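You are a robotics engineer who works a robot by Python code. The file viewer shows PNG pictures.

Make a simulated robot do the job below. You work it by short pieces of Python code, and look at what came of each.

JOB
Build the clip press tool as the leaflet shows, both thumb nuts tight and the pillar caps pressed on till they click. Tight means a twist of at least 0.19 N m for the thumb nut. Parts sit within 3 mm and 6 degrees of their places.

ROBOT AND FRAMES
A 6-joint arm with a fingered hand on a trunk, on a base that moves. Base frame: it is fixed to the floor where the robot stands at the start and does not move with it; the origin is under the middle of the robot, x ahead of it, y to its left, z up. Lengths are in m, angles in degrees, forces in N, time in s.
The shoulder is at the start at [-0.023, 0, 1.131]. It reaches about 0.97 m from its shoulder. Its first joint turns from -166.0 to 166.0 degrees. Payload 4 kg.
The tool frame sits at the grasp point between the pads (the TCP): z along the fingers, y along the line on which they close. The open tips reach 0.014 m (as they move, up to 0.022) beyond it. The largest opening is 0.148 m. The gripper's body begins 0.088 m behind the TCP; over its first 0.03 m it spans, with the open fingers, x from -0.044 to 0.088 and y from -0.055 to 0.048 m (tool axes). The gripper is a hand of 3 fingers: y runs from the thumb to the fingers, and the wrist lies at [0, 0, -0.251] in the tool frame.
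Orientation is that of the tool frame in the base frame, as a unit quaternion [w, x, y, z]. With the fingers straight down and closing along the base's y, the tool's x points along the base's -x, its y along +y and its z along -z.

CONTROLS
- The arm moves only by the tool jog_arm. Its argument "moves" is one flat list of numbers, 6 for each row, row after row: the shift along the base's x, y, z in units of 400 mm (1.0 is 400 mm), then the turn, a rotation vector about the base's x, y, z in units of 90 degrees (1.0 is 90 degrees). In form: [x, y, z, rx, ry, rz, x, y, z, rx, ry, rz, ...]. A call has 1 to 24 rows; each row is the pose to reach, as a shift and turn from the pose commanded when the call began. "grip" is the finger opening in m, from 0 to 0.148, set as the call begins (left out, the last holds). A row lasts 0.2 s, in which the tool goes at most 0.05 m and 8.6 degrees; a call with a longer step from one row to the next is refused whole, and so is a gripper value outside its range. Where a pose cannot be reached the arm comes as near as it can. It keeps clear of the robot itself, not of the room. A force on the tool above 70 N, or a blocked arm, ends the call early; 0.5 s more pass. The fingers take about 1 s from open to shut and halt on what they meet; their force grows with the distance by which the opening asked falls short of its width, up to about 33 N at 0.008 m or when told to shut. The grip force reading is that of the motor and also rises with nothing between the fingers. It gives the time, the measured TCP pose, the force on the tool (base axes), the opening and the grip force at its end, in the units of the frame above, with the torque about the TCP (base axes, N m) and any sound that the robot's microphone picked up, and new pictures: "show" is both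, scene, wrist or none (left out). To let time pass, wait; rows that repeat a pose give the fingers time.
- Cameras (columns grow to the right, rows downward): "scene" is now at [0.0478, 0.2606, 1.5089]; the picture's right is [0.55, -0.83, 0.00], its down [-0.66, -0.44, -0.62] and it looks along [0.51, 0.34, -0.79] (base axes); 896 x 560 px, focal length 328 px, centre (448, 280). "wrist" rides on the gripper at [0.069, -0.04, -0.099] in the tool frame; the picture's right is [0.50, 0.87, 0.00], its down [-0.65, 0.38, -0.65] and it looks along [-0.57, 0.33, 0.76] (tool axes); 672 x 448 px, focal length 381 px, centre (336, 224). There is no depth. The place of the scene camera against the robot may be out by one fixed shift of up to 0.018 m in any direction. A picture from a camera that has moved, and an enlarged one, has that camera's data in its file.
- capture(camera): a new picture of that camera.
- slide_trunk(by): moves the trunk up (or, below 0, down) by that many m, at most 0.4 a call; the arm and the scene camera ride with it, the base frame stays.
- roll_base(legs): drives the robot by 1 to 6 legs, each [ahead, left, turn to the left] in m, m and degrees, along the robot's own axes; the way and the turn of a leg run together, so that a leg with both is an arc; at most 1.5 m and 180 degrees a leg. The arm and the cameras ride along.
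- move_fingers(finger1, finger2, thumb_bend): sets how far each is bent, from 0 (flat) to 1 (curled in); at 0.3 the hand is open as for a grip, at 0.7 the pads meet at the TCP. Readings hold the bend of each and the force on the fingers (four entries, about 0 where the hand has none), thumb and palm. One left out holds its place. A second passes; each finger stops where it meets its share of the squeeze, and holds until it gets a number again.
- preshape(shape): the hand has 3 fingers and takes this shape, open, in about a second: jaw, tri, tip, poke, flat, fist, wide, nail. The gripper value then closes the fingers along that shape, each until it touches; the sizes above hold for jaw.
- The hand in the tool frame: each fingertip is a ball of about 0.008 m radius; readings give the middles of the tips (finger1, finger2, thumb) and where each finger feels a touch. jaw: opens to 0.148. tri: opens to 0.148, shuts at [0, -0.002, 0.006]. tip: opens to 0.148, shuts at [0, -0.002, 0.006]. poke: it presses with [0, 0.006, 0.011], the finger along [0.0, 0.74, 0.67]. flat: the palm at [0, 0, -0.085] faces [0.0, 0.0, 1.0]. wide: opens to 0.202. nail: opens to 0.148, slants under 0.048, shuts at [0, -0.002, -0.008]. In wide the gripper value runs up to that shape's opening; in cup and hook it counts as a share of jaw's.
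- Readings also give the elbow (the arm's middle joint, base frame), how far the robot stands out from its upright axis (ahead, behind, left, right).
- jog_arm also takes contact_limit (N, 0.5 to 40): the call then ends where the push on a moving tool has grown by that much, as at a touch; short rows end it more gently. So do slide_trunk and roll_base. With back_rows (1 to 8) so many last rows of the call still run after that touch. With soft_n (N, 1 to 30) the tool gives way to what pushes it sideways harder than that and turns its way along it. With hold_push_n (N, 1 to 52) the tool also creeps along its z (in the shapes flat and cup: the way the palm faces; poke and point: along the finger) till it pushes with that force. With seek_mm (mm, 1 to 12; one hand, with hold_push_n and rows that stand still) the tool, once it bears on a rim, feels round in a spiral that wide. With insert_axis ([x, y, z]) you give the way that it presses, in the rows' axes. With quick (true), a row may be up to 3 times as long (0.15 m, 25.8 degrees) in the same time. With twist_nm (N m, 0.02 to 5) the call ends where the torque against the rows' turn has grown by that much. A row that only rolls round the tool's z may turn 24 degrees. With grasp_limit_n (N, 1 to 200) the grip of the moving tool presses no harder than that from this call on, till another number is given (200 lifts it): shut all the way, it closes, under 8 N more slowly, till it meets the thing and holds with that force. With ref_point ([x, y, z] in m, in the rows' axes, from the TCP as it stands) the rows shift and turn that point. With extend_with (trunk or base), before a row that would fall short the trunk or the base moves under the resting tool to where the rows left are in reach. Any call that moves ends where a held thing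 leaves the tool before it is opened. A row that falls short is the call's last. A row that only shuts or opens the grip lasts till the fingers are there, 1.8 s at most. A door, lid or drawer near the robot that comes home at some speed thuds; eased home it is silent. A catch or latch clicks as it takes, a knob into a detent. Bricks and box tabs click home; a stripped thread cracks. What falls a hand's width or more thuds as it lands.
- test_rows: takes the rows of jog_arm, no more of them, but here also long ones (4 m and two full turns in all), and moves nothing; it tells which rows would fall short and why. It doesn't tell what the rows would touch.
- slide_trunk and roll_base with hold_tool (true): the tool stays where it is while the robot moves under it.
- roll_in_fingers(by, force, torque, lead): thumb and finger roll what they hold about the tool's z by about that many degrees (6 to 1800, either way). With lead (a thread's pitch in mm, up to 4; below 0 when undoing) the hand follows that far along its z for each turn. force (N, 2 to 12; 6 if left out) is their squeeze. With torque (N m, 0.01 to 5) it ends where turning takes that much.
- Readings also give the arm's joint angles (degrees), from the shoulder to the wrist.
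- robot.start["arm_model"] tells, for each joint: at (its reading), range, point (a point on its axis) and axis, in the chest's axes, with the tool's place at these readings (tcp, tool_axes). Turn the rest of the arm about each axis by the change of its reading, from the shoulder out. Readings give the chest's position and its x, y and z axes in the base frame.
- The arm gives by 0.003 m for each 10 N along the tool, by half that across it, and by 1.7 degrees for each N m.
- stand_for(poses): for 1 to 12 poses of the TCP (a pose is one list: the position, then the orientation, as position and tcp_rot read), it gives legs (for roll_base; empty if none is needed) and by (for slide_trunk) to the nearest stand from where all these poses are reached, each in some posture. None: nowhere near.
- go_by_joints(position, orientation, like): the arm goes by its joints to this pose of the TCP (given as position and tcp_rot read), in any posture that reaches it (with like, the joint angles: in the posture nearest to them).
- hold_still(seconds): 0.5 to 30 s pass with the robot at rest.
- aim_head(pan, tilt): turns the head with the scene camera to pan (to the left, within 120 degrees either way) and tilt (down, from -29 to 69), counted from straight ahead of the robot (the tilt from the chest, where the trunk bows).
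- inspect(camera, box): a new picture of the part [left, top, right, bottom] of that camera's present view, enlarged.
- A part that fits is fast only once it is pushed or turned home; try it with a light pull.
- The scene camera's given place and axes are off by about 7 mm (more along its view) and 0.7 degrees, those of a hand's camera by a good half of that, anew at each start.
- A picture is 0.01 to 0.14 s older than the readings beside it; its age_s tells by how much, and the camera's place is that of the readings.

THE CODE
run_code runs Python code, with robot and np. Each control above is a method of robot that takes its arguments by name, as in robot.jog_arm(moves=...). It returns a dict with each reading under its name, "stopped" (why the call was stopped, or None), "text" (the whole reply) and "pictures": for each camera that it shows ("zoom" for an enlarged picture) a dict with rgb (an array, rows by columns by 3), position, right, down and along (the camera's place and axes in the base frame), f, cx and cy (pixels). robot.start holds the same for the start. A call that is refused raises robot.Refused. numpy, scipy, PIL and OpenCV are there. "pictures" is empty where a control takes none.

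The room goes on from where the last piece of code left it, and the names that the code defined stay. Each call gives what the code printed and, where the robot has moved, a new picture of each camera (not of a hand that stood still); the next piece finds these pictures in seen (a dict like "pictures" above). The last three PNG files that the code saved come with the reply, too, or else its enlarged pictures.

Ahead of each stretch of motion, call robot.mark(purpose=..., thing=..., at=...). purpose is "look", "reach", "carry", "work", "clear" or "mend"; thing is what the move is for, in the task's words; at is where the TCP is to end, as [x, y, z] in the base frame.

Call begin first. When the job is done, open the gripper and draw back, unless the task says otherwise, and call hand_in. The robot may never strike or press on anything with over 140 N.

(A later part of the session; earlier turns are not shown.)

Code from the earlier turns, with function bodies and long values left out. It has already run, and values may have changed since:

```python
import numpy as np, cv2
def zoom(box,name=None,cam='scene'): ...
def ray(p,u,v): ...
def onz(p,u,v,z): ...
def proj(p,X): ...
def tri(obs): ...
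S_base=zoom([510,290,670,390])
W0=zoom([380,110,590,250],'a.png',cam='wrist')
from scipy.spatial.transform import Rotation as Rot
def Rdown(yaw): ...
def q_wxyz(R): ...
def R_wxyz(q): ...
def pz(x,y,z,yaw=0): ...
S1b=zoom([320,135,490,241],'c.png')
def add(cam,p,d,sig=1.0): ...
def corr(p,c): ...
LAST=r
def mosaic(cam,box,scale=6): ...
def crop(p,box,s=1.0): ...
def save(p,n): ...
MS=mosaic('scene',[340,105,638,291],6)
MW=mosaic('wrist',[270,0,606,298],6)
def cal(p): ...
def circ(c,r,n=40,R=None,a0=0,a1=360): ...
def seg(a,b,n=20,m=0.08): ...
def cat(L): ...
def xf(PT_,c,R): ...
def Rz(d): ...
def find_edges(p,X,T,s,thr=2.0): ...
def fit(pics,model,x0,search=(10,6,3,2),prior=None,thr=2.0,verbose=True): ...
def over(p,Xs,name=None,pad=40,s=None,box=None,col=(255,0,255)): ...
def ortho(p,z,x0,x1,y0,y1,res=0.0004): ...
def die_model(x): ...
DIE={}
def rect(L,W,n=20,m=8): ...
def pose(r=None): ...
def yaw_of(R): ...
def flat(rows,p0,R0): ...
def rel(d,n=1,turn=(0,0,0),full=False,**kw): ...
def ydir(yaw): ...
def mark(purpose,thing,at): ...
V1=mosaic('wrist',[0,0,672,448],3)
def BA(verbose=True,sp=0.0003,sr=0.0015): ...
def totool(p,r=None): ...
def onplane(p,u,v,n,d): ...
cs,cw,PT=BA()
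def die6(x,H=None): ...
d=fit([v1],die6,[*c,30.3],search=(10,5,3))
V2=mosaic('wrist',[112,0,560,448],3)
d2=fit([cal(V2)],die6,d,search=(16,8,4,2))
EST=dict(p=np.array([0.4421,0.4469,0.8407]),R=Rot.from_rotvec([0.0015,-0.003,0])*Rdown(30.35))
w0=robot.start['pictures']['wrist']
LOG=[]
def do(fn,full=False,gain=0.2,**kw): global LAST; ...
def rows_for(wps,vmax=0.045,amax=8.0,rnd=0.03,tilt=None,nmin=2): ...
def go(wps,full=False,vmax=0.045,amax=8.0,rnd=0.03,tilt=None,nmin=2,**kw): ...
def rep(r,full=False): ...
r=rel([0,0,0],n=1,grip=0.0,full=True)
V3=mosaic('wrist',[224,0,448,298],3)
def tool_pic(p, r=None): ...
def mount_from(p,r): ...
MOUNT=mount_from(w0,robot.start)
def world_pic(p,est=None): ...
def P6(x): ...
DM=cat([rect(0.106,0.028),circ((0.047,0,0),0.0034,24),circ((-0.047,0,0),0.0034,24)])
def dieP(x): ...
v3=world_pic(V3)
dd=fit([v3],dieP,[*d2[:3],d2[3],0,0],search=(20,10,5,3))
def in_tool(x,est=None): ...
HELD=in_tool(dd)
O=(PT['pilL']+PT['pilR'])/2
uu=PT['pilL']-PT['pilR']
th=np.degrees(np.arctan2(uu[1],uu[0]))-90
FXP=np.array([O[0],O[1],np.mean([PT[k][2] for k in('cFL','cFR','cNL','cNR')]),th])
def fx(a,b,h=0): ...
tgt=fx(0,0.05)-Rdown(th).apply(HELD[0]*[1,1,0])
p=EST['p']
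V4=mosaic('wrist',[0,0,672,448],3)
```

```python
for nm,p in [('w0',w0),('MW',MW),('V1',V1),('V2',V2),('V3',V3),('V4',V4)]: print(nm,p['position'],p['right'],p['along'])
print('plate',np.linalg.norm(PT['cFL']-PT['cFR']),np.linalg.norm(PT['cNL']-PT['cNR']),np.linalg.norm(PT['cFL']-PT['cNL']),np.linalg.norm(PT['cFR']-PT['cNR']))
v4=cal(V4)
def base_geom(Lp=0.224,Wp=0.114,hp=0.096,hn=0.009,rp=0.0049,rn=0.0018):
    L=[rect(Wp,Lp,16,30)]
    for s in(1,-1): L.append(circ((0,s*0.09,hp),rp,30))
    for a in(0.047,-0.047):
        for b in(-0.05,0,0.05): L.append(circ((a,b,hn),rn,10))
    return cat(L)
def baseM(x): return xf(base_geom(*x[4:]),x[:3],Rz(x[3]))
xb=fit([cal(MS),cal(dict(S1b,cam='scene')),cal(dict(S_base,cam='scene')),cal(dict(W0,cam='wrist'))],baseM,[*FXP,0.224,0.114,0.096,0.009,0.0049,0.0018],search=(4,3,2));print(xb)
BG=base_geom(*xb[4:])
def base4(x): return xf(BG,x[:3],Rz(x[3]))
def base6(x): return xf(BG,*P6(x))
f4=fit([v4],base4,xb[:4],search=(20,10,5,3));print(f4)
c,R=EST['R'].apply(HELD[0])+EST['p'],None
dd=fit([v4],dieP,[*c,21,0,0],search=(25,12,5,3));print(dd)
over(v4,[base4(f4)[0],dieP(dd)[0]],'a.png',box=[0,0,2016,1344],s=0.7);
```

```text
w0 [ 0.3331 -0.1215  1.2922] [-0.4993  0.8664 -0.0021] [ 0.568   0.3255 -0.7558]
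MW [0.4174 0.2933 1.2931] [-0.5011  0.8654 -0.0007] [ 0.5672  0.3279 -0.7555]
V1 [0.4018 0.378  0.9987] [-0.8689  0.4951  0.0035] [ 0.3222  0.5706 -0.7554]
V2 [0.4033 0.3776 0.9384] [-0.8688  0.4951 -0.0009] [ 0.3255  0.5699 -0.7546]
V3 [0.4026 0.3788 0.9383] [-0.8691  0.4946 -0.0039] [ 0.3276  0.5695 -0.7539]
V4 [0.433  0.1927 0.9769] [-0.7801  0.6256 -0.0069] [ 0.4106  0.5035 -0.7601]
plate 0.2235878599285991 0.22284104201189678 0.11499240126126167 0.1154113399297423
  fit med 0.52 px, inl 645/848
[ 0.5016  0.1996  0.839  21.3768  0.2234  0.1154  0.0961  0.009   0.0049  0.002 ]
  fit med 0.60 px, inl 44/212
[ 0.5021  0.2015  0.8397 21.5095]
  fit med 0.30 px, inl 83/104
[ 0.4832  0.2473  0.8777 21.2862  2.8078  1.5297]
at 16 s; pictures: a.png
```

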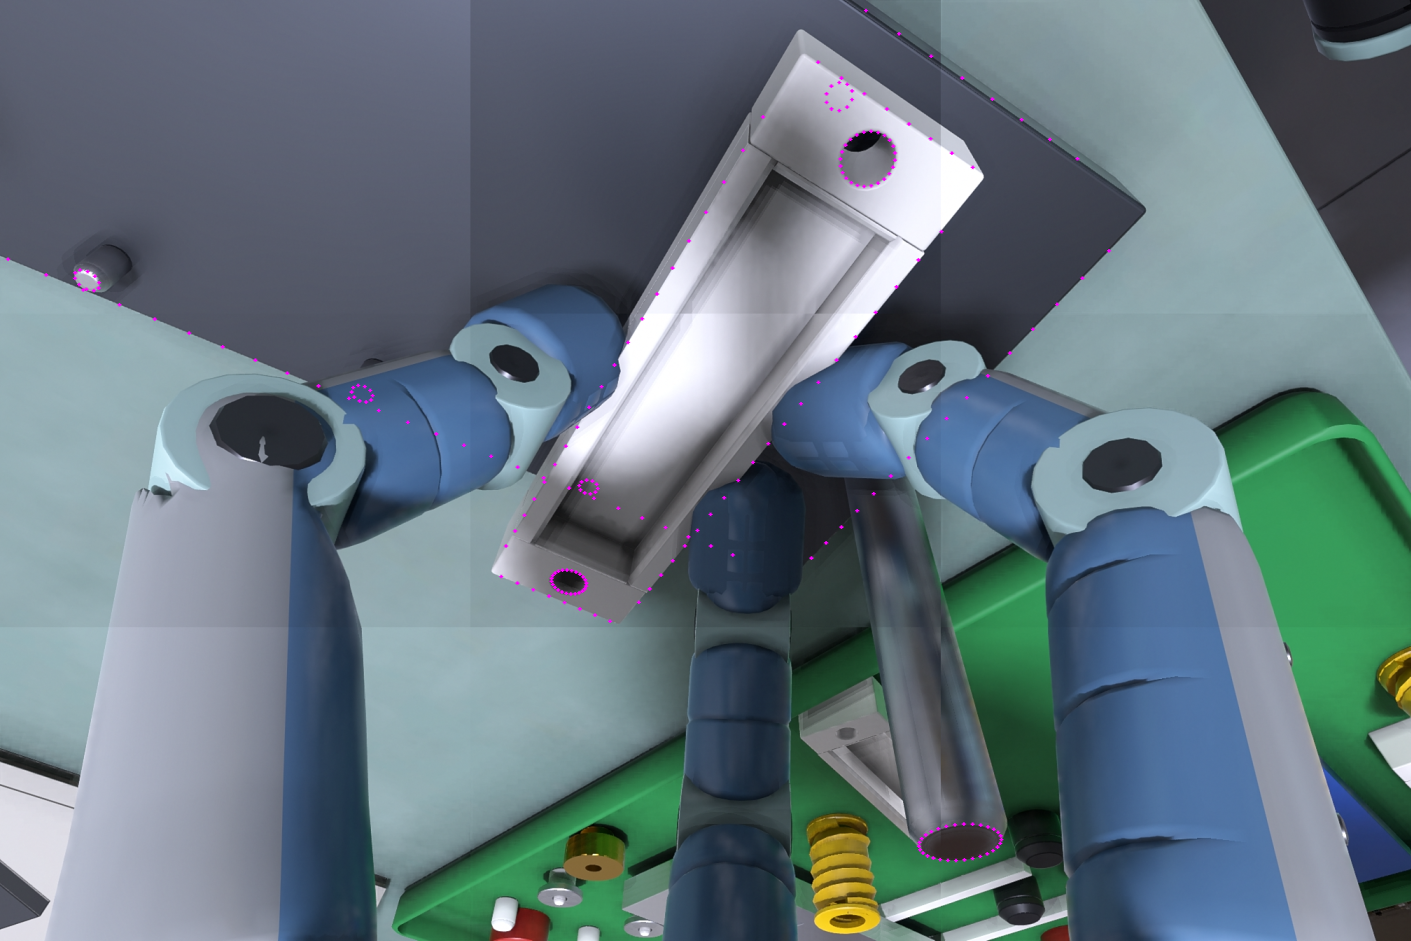

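```python
f6=fit([v4],base6,[*f4,0,0],search=(5,3,2),prior=[1,1,1,10,0.3,0.3]);print(f6)
def relpose(held,base,local,yaw_off=0,depth=0.0):
    # offset (world) to bring the held part's point (depth below its origin) over the base's local point
    c,R=P6(held);cb,Rb=P6(np.r_[base,0,0][:6])
    pt=c+R.apply([0,0,-depth]);tg=cb+Rb.apply(local)
    dy=(base[3]+yaw_off-held[3]+90)%180-90
    return pt,tg-pt,dy
for b in(f4,f6): print(relpose(dd,b,[0,0.05,0],0,0.014))
def relref(d,turn,ref,n,**kw):
    # shift d and turn (deg rotvec) about a point ref (from TCP), as plain TCP rows
    m=[];ref=np.asarray(ref,float)
    for i in range(1,n+1):
        f=i/n;f=f*f*(3-2*f) if n>3 else f
        R=Rot.from_rotvec(np.array(turn,float)*f,degrees=True)
        m+=list((np.array(d)*f+ref-R.apply(ref))/0.4)+list(np.array(turn,float)*f/90)
    return do(robot.jog_arm,moves=[float(v) for v in m],**kw)
pt,dv,dy=relpose(dd,f6,[0,0.05,0],0,0.014)
r=relref([dv[0],dv[1],dv[2]+0.0115],[-dd[4]*0.6,-dd[5]*0.6,dy],pt-EST['p'],3)
z0=EST['p'][2]
r=rel([0,0,-0.0135],n=7,contact_limit=4,full=True)
print('went',z0-r['position'][2])
V5=mosaic('wrist',[0,0,672,448],2);v5=cal(V5)
f5=fit([v5],base4,f4,search=(12,6,3,2));d5=fit([v5],dieP,[0.4838,0.248,r['position'][2],21.4,1,0.5],search=(16,8,4,2));print(f5,d5,relpose(d5,f5,[0,0.05,0],0,0.014))
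over(v5,[base4(f5)[0],dieP(d5)[0]],'a.png',box=[0,0,1344,896],s=1);
```

```text
fit med 0.30 px, inl 66/212
[ 0.5019  0.2016  0.84   21.3897 -0.5931  0.2073]
(array([0.4828, 0.248 , 0.8637]), array([ 0.001,  0.   , -0.024]), np.float64(0.22330783358447093))
(array([0.4828, 0.248 , 0.8637]), array([ 0.0008,  0.0002, -0.0242]), np.float64(0.10351107155813111))
t 17.1 p [0.4812 0.2532 0.8651] yaw 21.20 zax [ 0.0164 -0.0335] F [-0.9, 0.9, -0.5] T [0.03, -0.01, 0.03] w 0.0321 g 14.9 stop None
    {'touch': [[0.0111, 0.0069, 0.0039], [-0.0097, 0.0068, 0.0049], [-0.0006, -0.021, 0.006]]}
    meas-est mm [-1.8  0.2 -0. ] deg [-0.15  0.01 -0.15]
t 18.9 p [0.4823 0.2529 0.854 ] yaw 21.20 zax [ 0.0164 -0.0335] F [-1.2, 0.5, 1.8] T [-0.05, -0.03, 0.01] w 0.0321 g 14.3 stop None
    {'touch': [[0.0117, 0.0081, 0.0043], [-0.0096, 0.0069, 0.004], [0.0002, -0.0202, 0.0056]]}
    tips [[0.0115, 0.0124, 0.0015], [-0.0097, 0.0126, 0.0014], [-0.0003, -0.0254, 0.0056]] ff [7.9, 7.8, 0.1, 0.0, 15.3, 0.1] bend [0.68, 0.68, 0.61] J [20.3, 31.8, 0.0, 116.4, 2.3, 23.4, -133.4]
    meas-est mm [-0.3 -0.1  2.4] deg [-0.12  0.01 -0.12]
went 0.011103152059307009
  fit med 0.65 px, inl 37/212
  fit med 0.24 px, inl 94/104
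[ 0.5009  0.2006  0.8387 21.3007] [ 0.4828  0.247   0.8531 21.4323  0.977   0.2024] (array([0.4828, 0.2472, 0.8391]), array([-0.0001, -0.    , -0.0004]), np.float64(-0.1315127124371429))
at 19 s; pictures: scene, wrist, a.png
```

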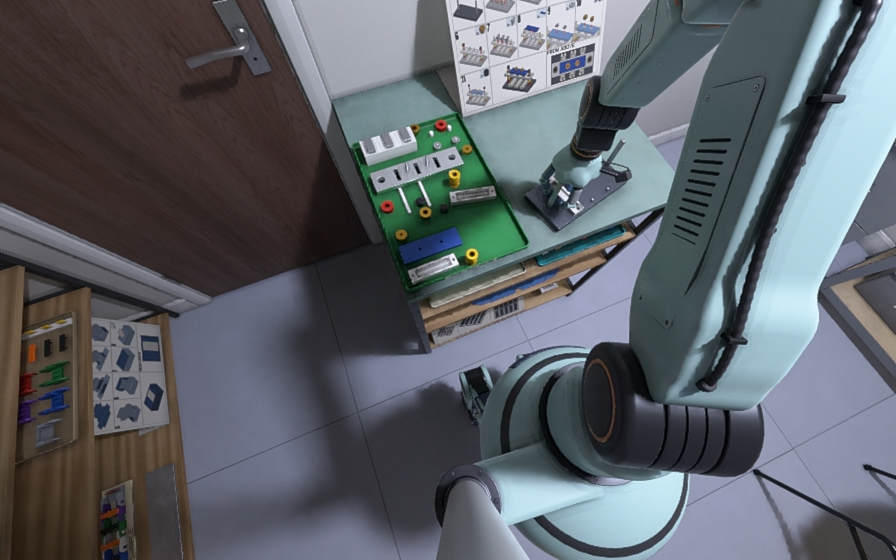

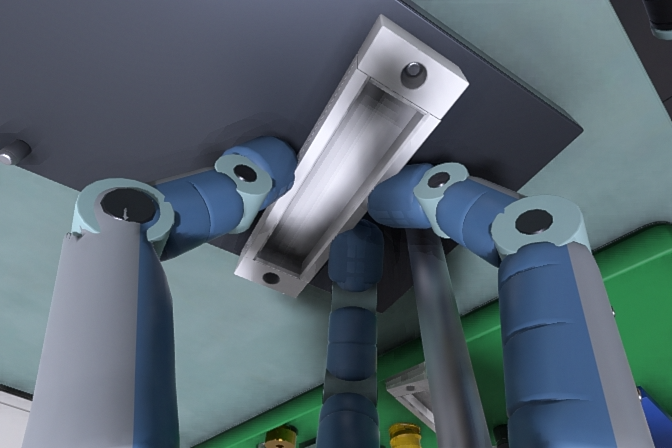

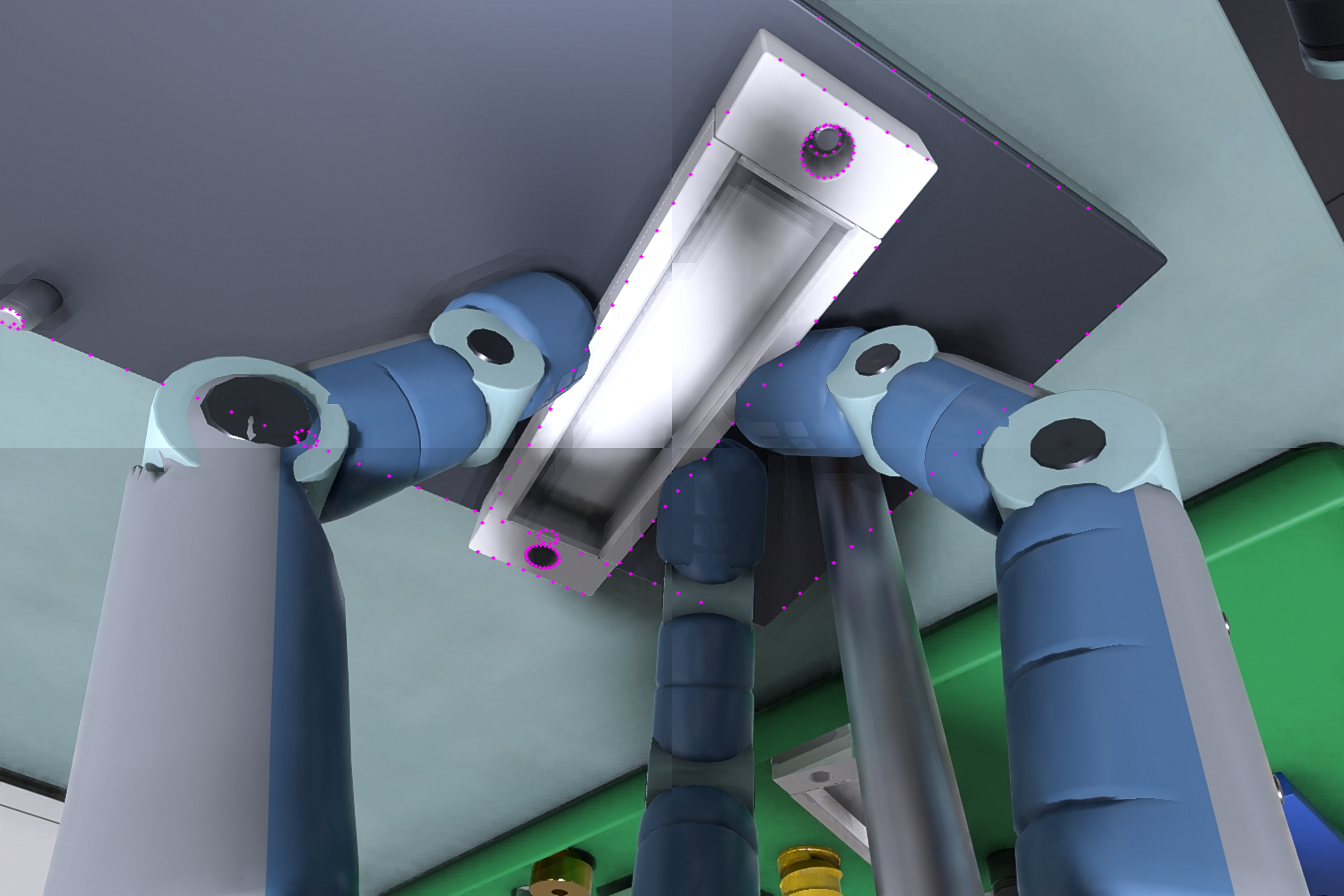

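```python
d3=fit([cal(MS),cal(MW),cal(V1)],die6,DIE['d3'][:4],search=(8,4,2));print(d3)
yw=d3[3];g=d3[:3]+0.0068*ydir(yw)
rows=rows_for([([g[0],g[1],0.842],yw)]);print(robot.test_rows(moves=flat(rows,EST['p'],EST['R']))['text'])
def grip(w,full=False,**kw): return rel([0,0,0],n=1,grip=w,full=full,**kw)
p=EST['p'].copy()
mark('clear','first die block',[p[0],p[1],0.965])
grip(0.058)
mark('reach','second die block',[g[0],g[1],0.841])
go([([p[0],p[1],0.975],21.4),([g[0],g[1],0.975],yw-8),([g[0],g[1],0.895],yw)],rnd=0.025,full=True)
V6=mosaic('wrist',[0,0,672,448],3);E6=dict(EST);save(crop(V6,[0,0,2016,1344],0.7),'a.png')
S6=mosaic('scene',[500,145,649,238],6);save(S6,'b.png')
```

```text
fit med 0.46 px, inl 200/288
[ 0.5466  0.4439  0.839  85.3658]
every row is in reach
fingertips at the last pose, as now bent (base frame): [[0.526, 0.434, 0.839], [0.528, 0.455, 0.839], [0.565, 0.442, 0.835]]
t 20.2 p [0.4829 0.2524 0.8534] yaw 21.31 zax [ 0.0138 -0.03  ] F [0.3, -1.0, 8.0] T [0.15, 0.0, -0.01] w 0.0617 g 0.0 stop None
    {'mean force': [-0.14, 0.02, 4.21], 'touch': [[0.0317, 0.0232, 0.0145], [-0.0331, 0.023, 0.0146], None]}
    meas-est mm [ 0.4 -0.6  1.3] deg [0.11 0.16 0.01]
t 23.2 p [0.5408 0.443  0.8947] yaw -274.62 zax [-0.0016 -0.0042] F [-0.1, -0.7, -0.5] T [-0.02, 0.0, 0.01] w 0.0592 g 0.0 stop None
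    tips [[0.0339, 0.0181, 0.0064], [-0.0324, 0.0191, 0.0057], [0.0, -0.0374, 0.0059]] ff [0.1, 0.0, 0.0, 0.0, 0.0, 0.1] bend [0.54, 0.54, 0.54] J [-3.6, 29.4, 0.0, 109.2, -1.3, 34.4, -170.7]
    meas-est mm [ 0.9 -1.5 -0.3] deg [-0.24  0.09  0.01]
at 23 s; pictures: scene, wrist, a.png, b.png
```

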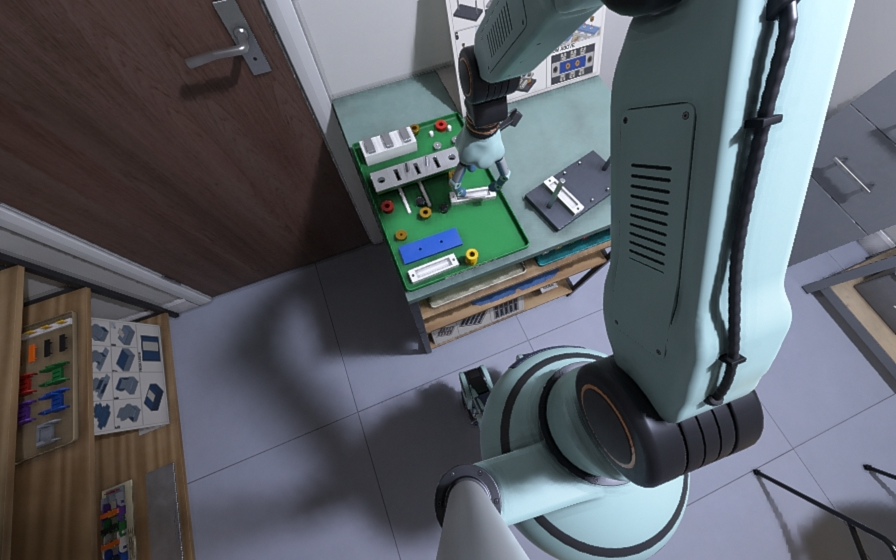

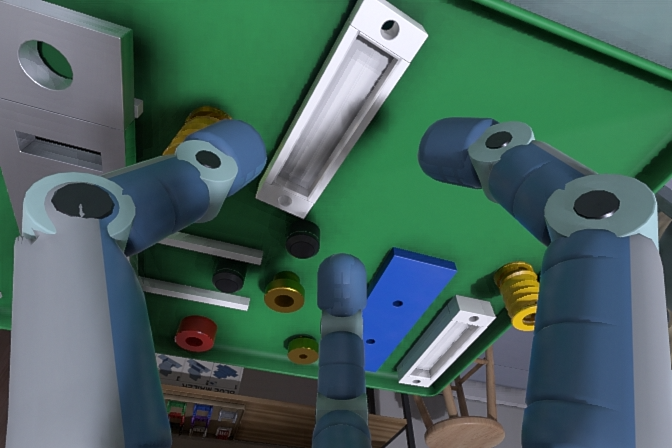

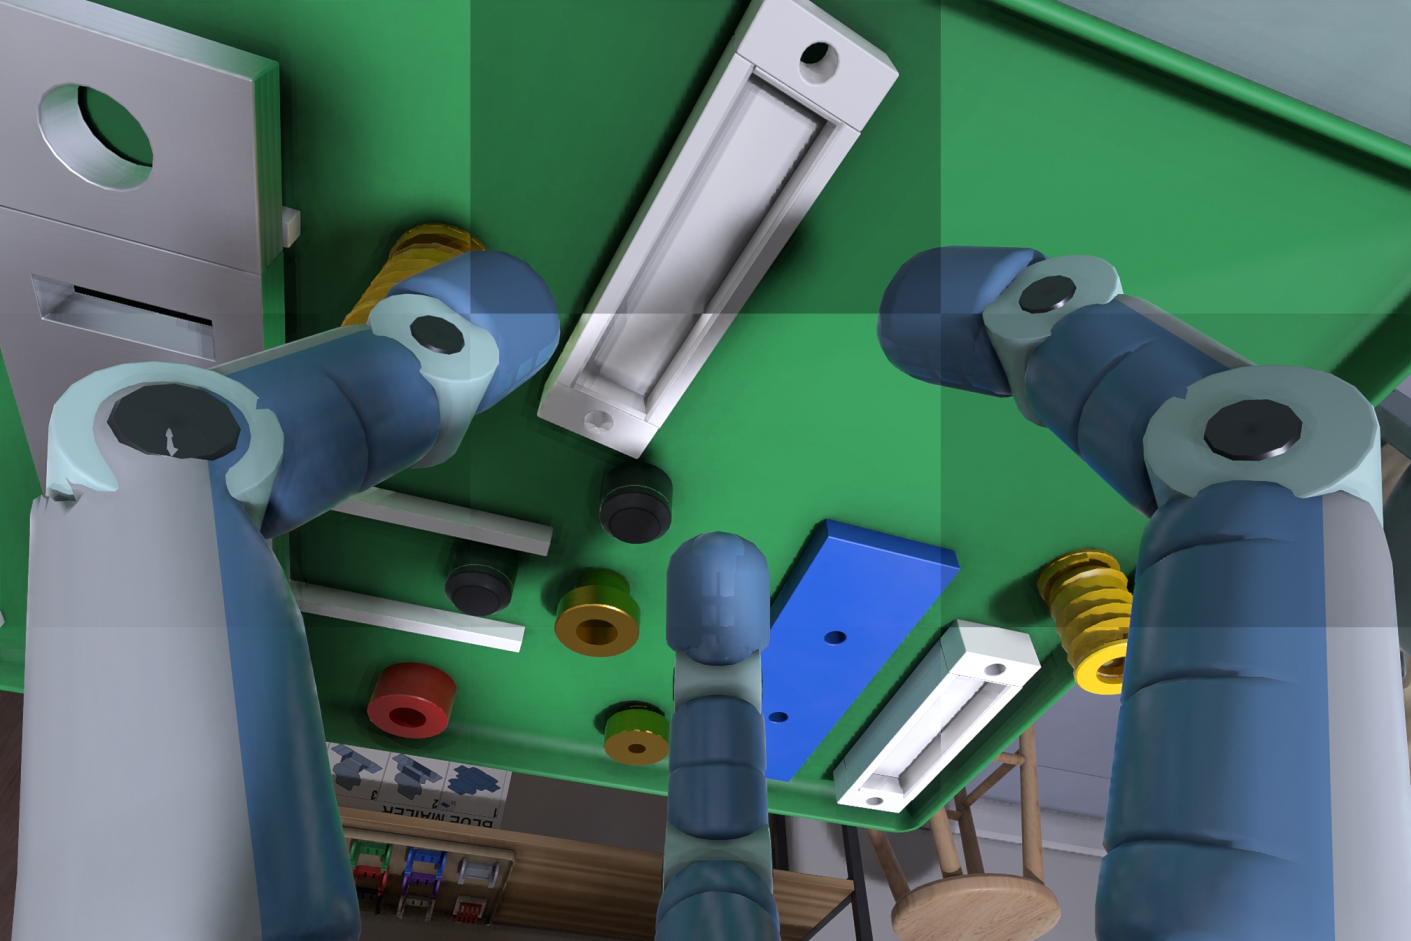

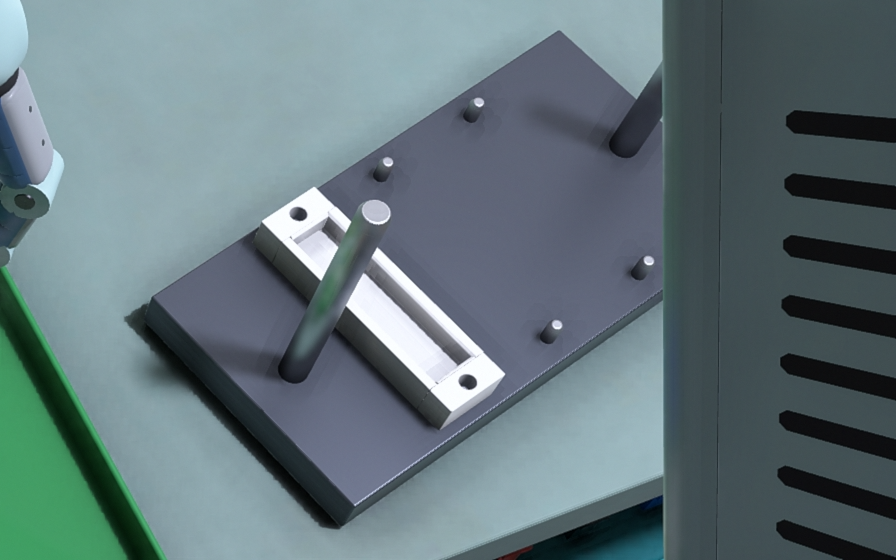

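```python
def yaw_of(R):
    y=R.apply([0,1,0]);a=np.degrees(np.arctan2(y[1],y[0]))-90
    return (a+256)%360-256
E=crop(V6,[0,0,2016,1344],0.7)
add('wrist',E,dict(d3a=(598,421),d3b=(818,62),d1a=(995,669),d1b=(874,801),bl1=(835,637),bl2=(778,717),nut1=(637,748),bush1=(597,631),red1=(407,717),cap2=(634,524),cap1=(477,598),blFR=(829,535),blNR=(960,569),plNR=(252,78)),1.0)
E=crop(V2,[0,0,1344,1344])
def addfit(p,cam,pts,sig=0.7):
    q=cal(p) if cam=='x' else p
    add(p['cam'],p,{k:tuple(proj(cal(p),X)) for k,X in pts.items()},sig)
v2=cal(V2);x=fit([v2],dieP,[*d2,0,0],search=(8,4,2));c,R=P6(x)
addfit(V2,'wrist',dict(d2a=c+R.apply([0.047,0,0]),d2b=c+R.apply([-0.047,0,0])),1.0)
E=crop(V4,[0,0,2016,1344],0.7)
add('wrist',E,dict(pilL=(961,842),pinFR=(88,279),cNL=(1145,211),washerA=(644,931),washerB=(560,897),nut2=(593,868),spr2=(847,921)),1.2)
cs,cw,PT=BA(sp=0.0006,sr=0.002)
for k in ('d3a','d3b','d1a','d1b','pilL','pilR','cFL','cNR','bl1','bl2','red1','red2','bush1','bush2','spr1','spr2'): print(k,PT[k])
v6=cal(V6)
d3=fit([v6],die6,d3,search=(12,6,3));print(d3, world_pic(V6)['position']-v6['position'])
G1=crop(V6,[1130,800,1640,1220],2);save(G1,'a.png')
G2=crop(MS,[340,840,900,1120],2);save(G2,'b.png')
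G3=crop(MW,[1500,0,2016,340],2);save(G3,'c.png')
```

```text
fit med 0.33 px, inl 83/104
rms 0.41128729405845693 max 1.8780775782550638 
cs [-0.0043  0.0024 -0.0034 -0.0087  0.0038 -0.0049 -0.0002  0.0075 -0.001 ] 
cw [-0.0009 -0.0009 -0.0056 -0.0059 -0.0049 -0.0043] +- [0.0007 0.0007 0.001  0.0019 0.0018 0.0022]
[[-0.12 -0.04 -0.02  0.11  0.02 -0.07]
 [ 0.    0.06  0.03 -0.55  0.3  -0.48]
 [ 0.07  0.02 -0.03 -0.04 -0.09  0.26]
 [ 0.02  0.3   0.04 -0.42  0.35  0.74]
 [ 0.78  0.43 -0.27 -1.15  0.89 -0.38]
 [ 0.07  0.13  0.44 -0.06  0.41 -0.19]
 [-0.28  0.01  0.32  0.4  -0.98  0.07]
 [-0.11 -0.94 -0.44 -0.19 -0.88 -0.53]
 [-0.43 -0.13 -0.19  0.57 -0.52 -0.34]]
d3a [0.5499 0.4902 0.8398]
d3b [0.5424 0.3966 0.8394]
d1a [0.395  0.5308 0.8397]
d1b [0.3814 0.6237 0.8398]
pilL [0.4679 0.2833 0.9359]
pilR [0.5333 0.1158 0.9359]
cFL [0.5137 0.3244 0.8398]
cNR [0.488  0.0747 0.84  ]
bl1 [0.447  0.5454 0.8338]
bl2 [0.4411 0.595  0.8339]
red1 [0.565  0.6435 0.8403]
red2 [0.7696 0.4626 0.8418]
bush1 [0.5228 0.5625 0.8448]
bush2 [0.771  0.5321 0.8456]
spr1 [0.3881 0.4931 0.8634]
spr2 [0.5941 0.4749 0.8625]
  fit med 0.31 px, inl 78/96
[ 0.5454  0.4436  0.8401 85.4907] [ 0.     -0.0005 -0.0017]
at 23 s; pictures: a.png, b.png, c.png
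```

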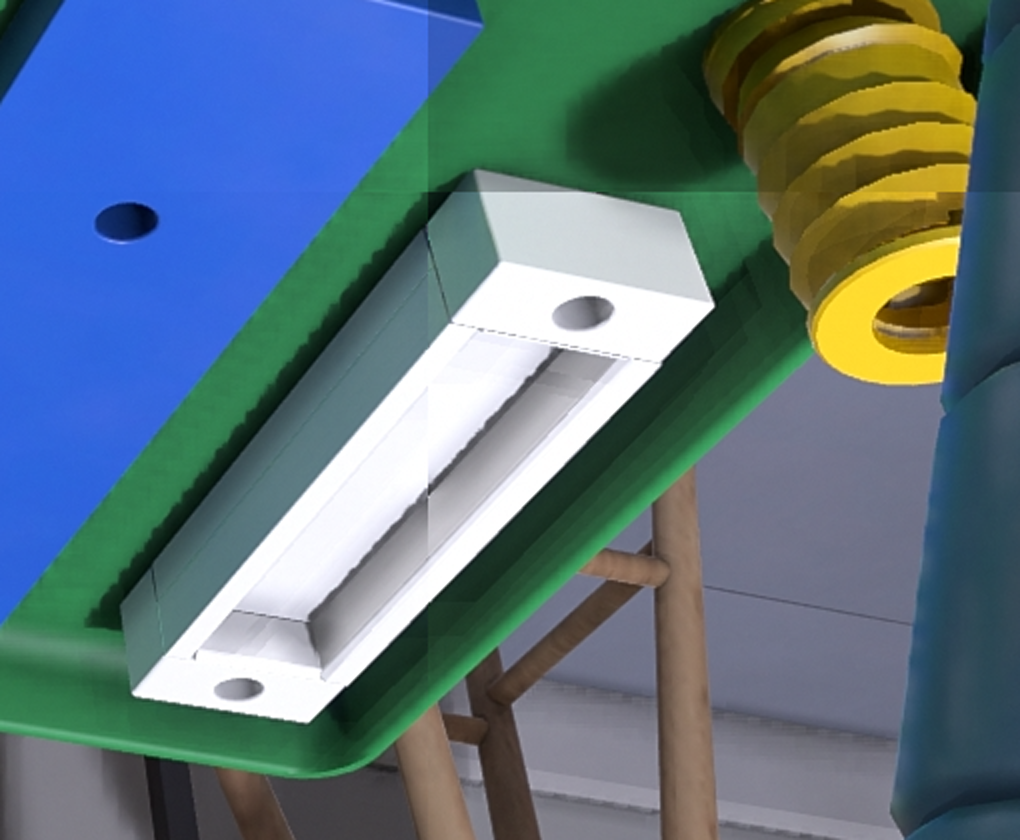

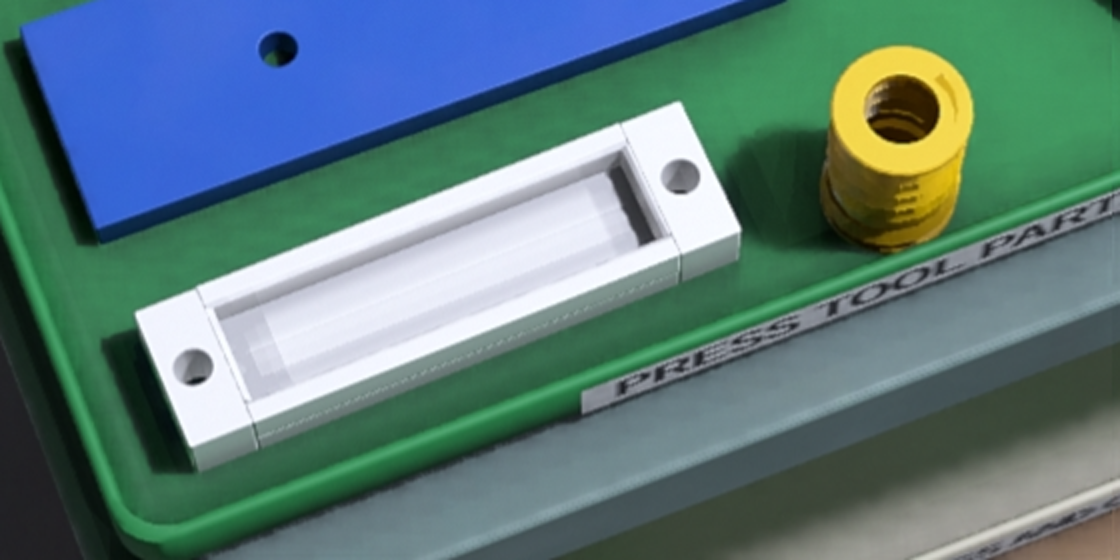

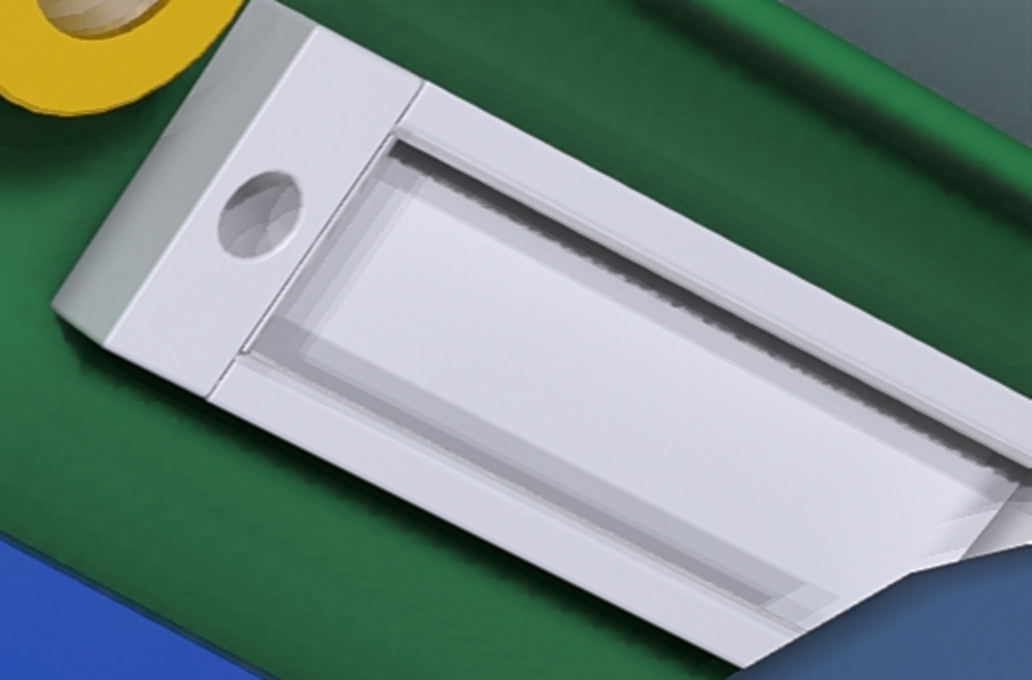

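```python
c1=(PT['d1a']+PT['d1b'])/2;ax=PT['d1b']-PT['d1a'];ax[2]=0;ax/=np.linalg.norm(ax);nn=np.array([ax[1],-ax[0],0])
def sect(p,u,v,zs=(0.825,0.830,0.835,0.838)):
    return [(round(float((onz(p,u,v,z)-c1)@nn)*1000,1)) for z in zs], round(float((onz(p,u,v,0.835)-c1)@ax)*1000)
g1,g2,g3=cal(G1),cal(G2),cal(G3)
for nm,p,u,v in[('G1 outer',g1,810,357),('G1 outer',g1,600,548),('G1 outer',g1,400,735),('G3 outer',g3,790,0),('G3 outer',g3,1030,146),('G3 inner',g3,700,0),('G3 inner',g3,1030,190),('G2 far top',g2,330,462),('G2 far top',g2,1100,182),('label top',g2,581,392),('label bot',g2,581,415),('G2 die bottom',g2,680,279),('G1 die bot',g1,476,170),('G1 die bot2',g1,680,211),('blue top near',g2,98,229),('blue bot near',g2,101,243),('blue top',g1,483,26)]:
    print(nm,sect(p,u,v))
print('die bottom',tri([(g1,680,211),(g2,739,261)]),'blue bottom',tri([(g2,101,243),(cal(E6p:=crop(V6,[0,0,2016,1344],0.7)),0,0)])[1] if False else '')
print('pocket floor',tri([(g1,310,621),(g2,240,398)]))
```

```text
G1 outer ([-48.7, -42.8, -36.8, -33.3], -41)
G1 outer ([-47.5, -41.6, -35.7, -32.1], 6)
G1 outer ([-46.8, -40.9, -35.1, -31.5], 62)
G3 outer ([-31.7, -31.5, -31.3, -31.2], -12)
G3 outer ([-30.8, -30.6, -30.5, -30.4], 17)
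G3 inner ([-28.7, -28.5, -28.4, -28.3], -20)
G3 inner ([-28.1, -27.9, -27.8, -27.7], 20)
G2 far top ([-20.8, -22.6, -24.4, -25.5], 31)
G2 far top ([-25.2, -27.0, -28.8, -29.8], -117)
label top ([-26.0, -27.8, -29.6, -30.6], -15)
label bot ([-30.1, -31.8, -33.6, -34.6], -13)
G2 die bottom ([-12.7, -14.6, -16.5, -17.6], -40)
G1 die bot ([11.4, 15.6, 19.8, 22.4], -61)
G1 die bot2 ([-16.0, -11.0, -6.0, -3.0], -62)
blue top near ([38.1, 35.8, 33.5, 32.2], 53)
blue bot near ([35.2, 33.0, 30.7, 29.4], 54)
blue top ([23.1, 27.0, 30.9, 33.2], -83)
die bottom (array([0.3816, 0.5231, 0.8266]), [0.0001, 0.0001]) blue bottom 
pocket floor (array([0.3746, 0.6158, 0.8332]), [0.0019, 0.0019])
at 23 s; pictures: none, as the robot has not moved
```

```python
DH=0.013
yw=85.4;c=np.array([0.5458,0.4435,0.8396]);g=c+0.0068*ydir(yw)
go([([g[0],g[1],0.841],yw)],vmax=0.02)
grip(0.0,full=True,grasp_limit_n=8)
V=mosaic('wrist',[224,0,448,298],3)
dd=fit([world_pic(V)],dieP,[*c,yw,0,0],search=(20,10,5,3));HELD=in_tool(dd);print(dd,HELD[0],(HELD[1]*Rot.from_quat([0,1,0,0]).inv()).as_rotvec(degrees=True))
over(world_pic(V),[dieP(dd)[0]],'a.png');
```

```text
t 24.5 p [0.5373 0.4442 0.8406] yaw 85.38 zax [-0.0016 -0.0042] F [-0.6, -0.4, -0.2] T [0.0, 0.01, 0.04] w 0.0592 g 0.1 stop None
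    meas-est mm [-1.7  0.2 -0.4] deg [-0.24  0.09 -0.02]
t 26.0 p [0.5374 0.4442 0.8411] yaw 85.38 zax [-0.0002 -0.0057] F [-0.4, 0.1, 0.2] T [-0.02, -0.01, -0.02] w 0.038 g 5.6 stop None
    {'mean force': [-0.07, -0.04, 0.19], 'touch': [[0.0205, 0.0053, 0.0054], None, [-0.0002, -0.0221, 0.0057]]}
    tips [[0.0202, 0.0129, 0.0064], [-0.0244, 0.0138, 0.0053], [0.0, -0.0286, 0.0059]] ff [0.8, 0.0, 0.0, 0.0, 0.6, 0.1] bend [0.61, 0.59, 0.59] J [-3.6, 35.7, 0.0, 109.3, -1.6, 27.9, -170.3]
    meas-est mm [-1.3  0.1  0.2] deg [-0.28 -0.01 -0.02]
  fit med 0.42 px, inl 78/104
[ 0.5468  0.4435  0.8378 86.0012  0.4941  0.5637] [-0.0001 -0.0084  0.0032] [-0.5898 -0.5545 -0.609 ]
at 26 s; pictures: scene, wrist, a.png
```

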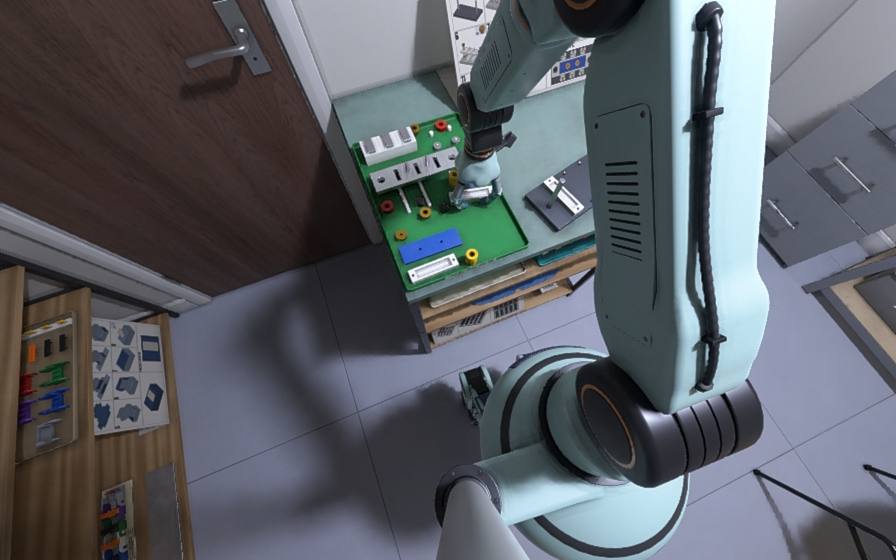

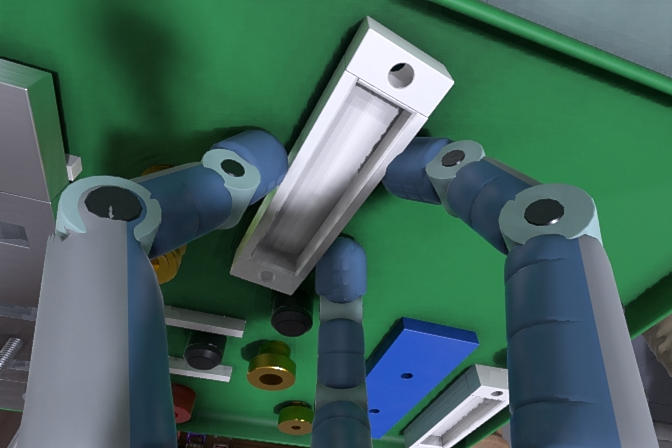

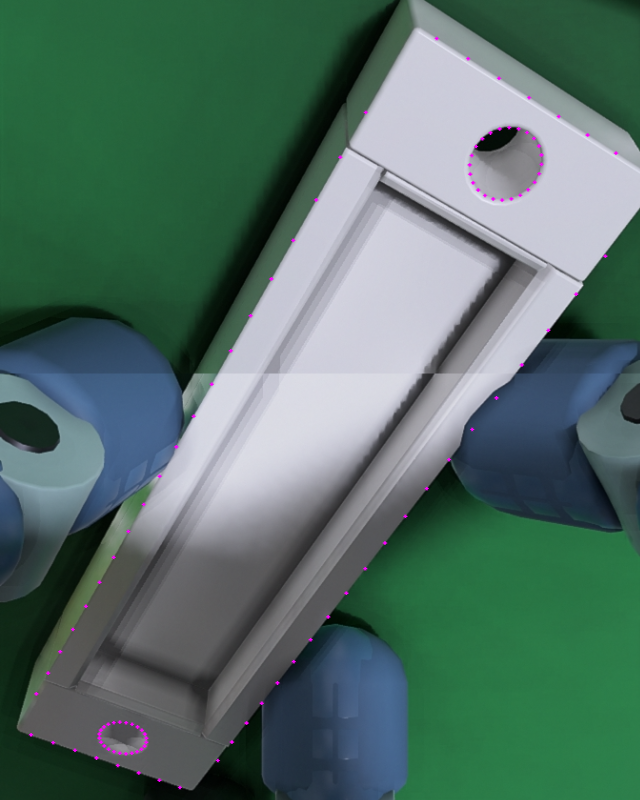

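```python
al=np.array([-0.8660*0.6551,0.5*0.6551,0.7555]);rt=np.array([0.5,0.8660,0]);al/=np.linalg.norm(al)
MOUNT=dict(position=np.array([0.069,-0.0399,-0.099]),right=rt,down=np.cross(al,rt),along=al);print(MOUNT)
r=rel([0,0,0],n=3,full=True)
def held_fit(model,x0,box=(224,0,448,298),search=(20,10,5,3),name='a.png',prior=None):
    global HELD
    V=mosaic('wrist',box,3);v=world_pic(V)
    x=fit([v],model,x0,search=search,prior=prior);HELD=in_tool(x)
    print('held',x,'tool',HELD[0],'rot',(HELD[1]*Rot.from_quat([0,1,0,0]).inv()).as_rotvec(degrees=True))
    if name: over(v,[model(x)[0]],name)
    return x
dd=held_fit(dieP,dd+[0,0,0.002,0,0,0])
```

```text
{'position': array([ 0.069 , -0.0399, -0.099 ]), 'right': array([0.5  , 0.866, 0.   ]), 'down': array([-0.6543,  0.3778, -0.6551]), 'along': array([-0.5673,  0.3276,  0.7555])}
t 26.9 p [0.5375 0.4443 0.8409] yaw 85.38 zax [-0.0002 -0.0057] F [0.6, -0.3, 1.0] T [0.0, -0.02, 0.0] w 0.0345 g 8.3 stop None
    {'mean force': [-0.19, -0.26, -0.06], 'touch': [[0.0161, 0.0063, 0.005], [-0.0168, 0.0047, 0.0038], [-0.0005, -0.0222, 0.0061]]}
    tips [[0.0148, 0.0114, 0.0052], [-0.0171, 0.0117, 0.0039], [-0.0004, -0.0282, 0.0064]] ff [5.0, 3.5, 0.0, 0.1, 8.5, 0.0] bend [0.65, 0.64, 0.59] J [-3.6, 35.7, 0.0, 109.3, -1.6, 27.9, -170.3]
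    meas-est mm [-0.9  0.2 -0.1] deg [-0.22 -0.   -0.01]
  fit med 0.45 px, inl 74/104
held [ 0.5468  0.4433  0.8403 84.4648  0.6755  2.3832] tool [ 0.0001 -0.0086  0.0006] rot [-2.4304 -0.6103  0.9221]
at 27 s; pictures: scene, wrist, a.png
```

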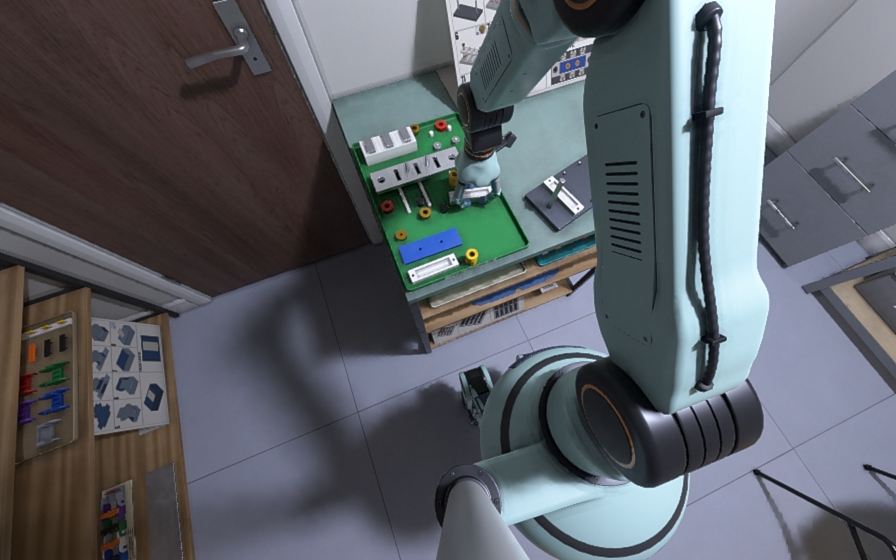

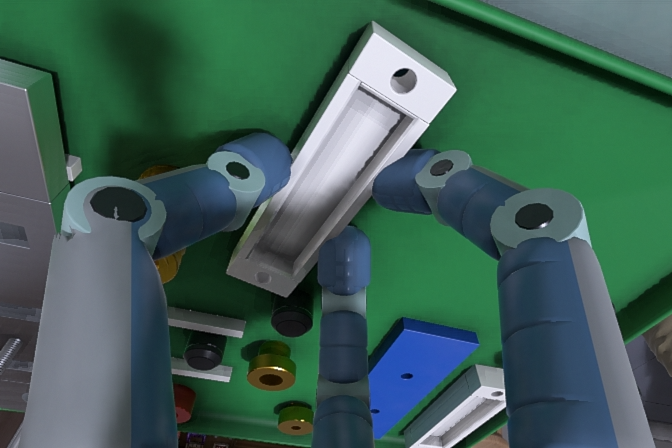

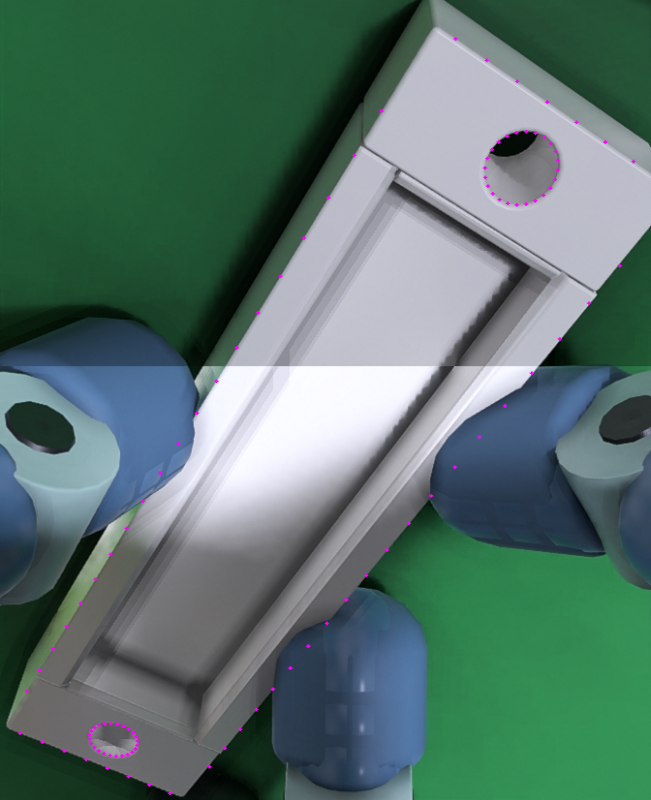

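```python
O=(PT['pilL']+PT['pilR'])/2;uu=PT['pilL']-PT['pilR'];th=np.degrees(np.arctan2(uu[1],uu[0]))-90
FXP=np.array([O[0],O[1]+0.0005,0.8396,21.35]);print(FXP,th)
def tool_for(c,yaw_obj,level=1.0):
    Rt=Rz(yaw_obj)*HELD[1].inv();y=yaw_of(Rt)
    tilt=Rot.from_rotvec((Rt*Rdown(y).inv()).as_rotvec()*level)
    return np.asarray(c)-(tilt*Rdown(y)).apply(HELD[0]),y,tilt
tp,ty,tt=tool_for(fx(0,0,0.009+0.006+DH),FXP[3],0.7);print(tp,ty,tt.as_rotvec(degrees=True))
mark('carry','second die block',[tp[0],tp[1],0.853])
p=EST['p'].copy()
go([([p[0],p[1],0.97],80),([tp[0],tp[1],0.98],ty),(tp,ty)],rnd=0.025,vmax=0.04,tilt=tt,full=True)
def held_now():
    c=EST['R'].apply(HELD[0])+EST['p'];R=EST['R']*HELD[1];n=R.apply([0,0,1]);xa=R.apply([1,0,0])
    return np.r_[c,np.degrees(np.arctan2(xa[1],xa[0])),np.degrees(-n[1]),np.degrees(n[0])]
V=mosaic('wrist',[0,0,672,448],3);v=world_pic(V)
f4=fit([v],base4,FXP,search=(20,10,5,3));f6=fit([v],base6,[*f4,0,0],search=(5,3,2),prior=[1,1,1,10,0.3,0.3]);print(f4,f6)
dd=fit([v],dieP,held_now(),search=(25,12,5,3));print(dd)
for b in(f4,f6): print(relpose(dd,b,[0,0,0],0,DH))
over(v,[base6(f6)[0],dieP(dd)[0]],'a.png',box=[0,0,2016,1344],s=0.7);
```

```text
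[ 0.5006  0.2     0.8396 21.35  ] 21.33461692511706
[0.4975 0.2081 0.868 ] 22.28558325006543 [-1.7382 -0.2357 -0.0093]
t 30.3 p [0.4978 0.208  0.8667] yaw 22.49 zax [ 0.0039 -0.0298] F [0.4, 0.2, -0.1] T [0.01, -0.05, 0.0] w 0.0345 g 8.0 stop None
    {'touch': [[0.0155, 0.0052, 0.0059], [-0.0178, 0.0039, 0.0052], [-0.0003, -0.0232, 0.0055]]}
    tips [[0.0164, 0.0098, 0.0044], [-0.0175, 0.0099, 0.0051], [0.0005, -0.0294, 0.0051]] ff [5.7, 4.1, 0.1, 0.0, 9.7, 0.1] bend [0.65, 0.64, 0.59] J [24.8, 33.1, 0.0, 109.6, 3.1, 29.9, -139.8]
    meas-est mm [ 0.3 -0.1 -1.3] deg [0.03 0.02 0.21]
  fit med 0.51 px, inl 37/212
  fit med 0.20 px, inl 48/212
[ 0.4994  0.1989  0.8409 21.1135] [ 0.4995  0.1984  0.8414 21.1742 -0.1148  0.4781]
  fit med 0.33 px, inl 87/104
[ 0.5012  0.199   0.867  22.104   0.1474  1.9706]
(array([0.5008, 0.199 , 0.854 ]), array([-0.0014, -0.0001, -0.0131]), np.float64(-0.9904782735983986))
(array([0.5008, 0.199 , 0.854 ]), array([-0.0012, -0.0006, -0.0126]), np.float64(-0.9297321251123378))
at 30 s; pictures: scene, wrist, a.png
```

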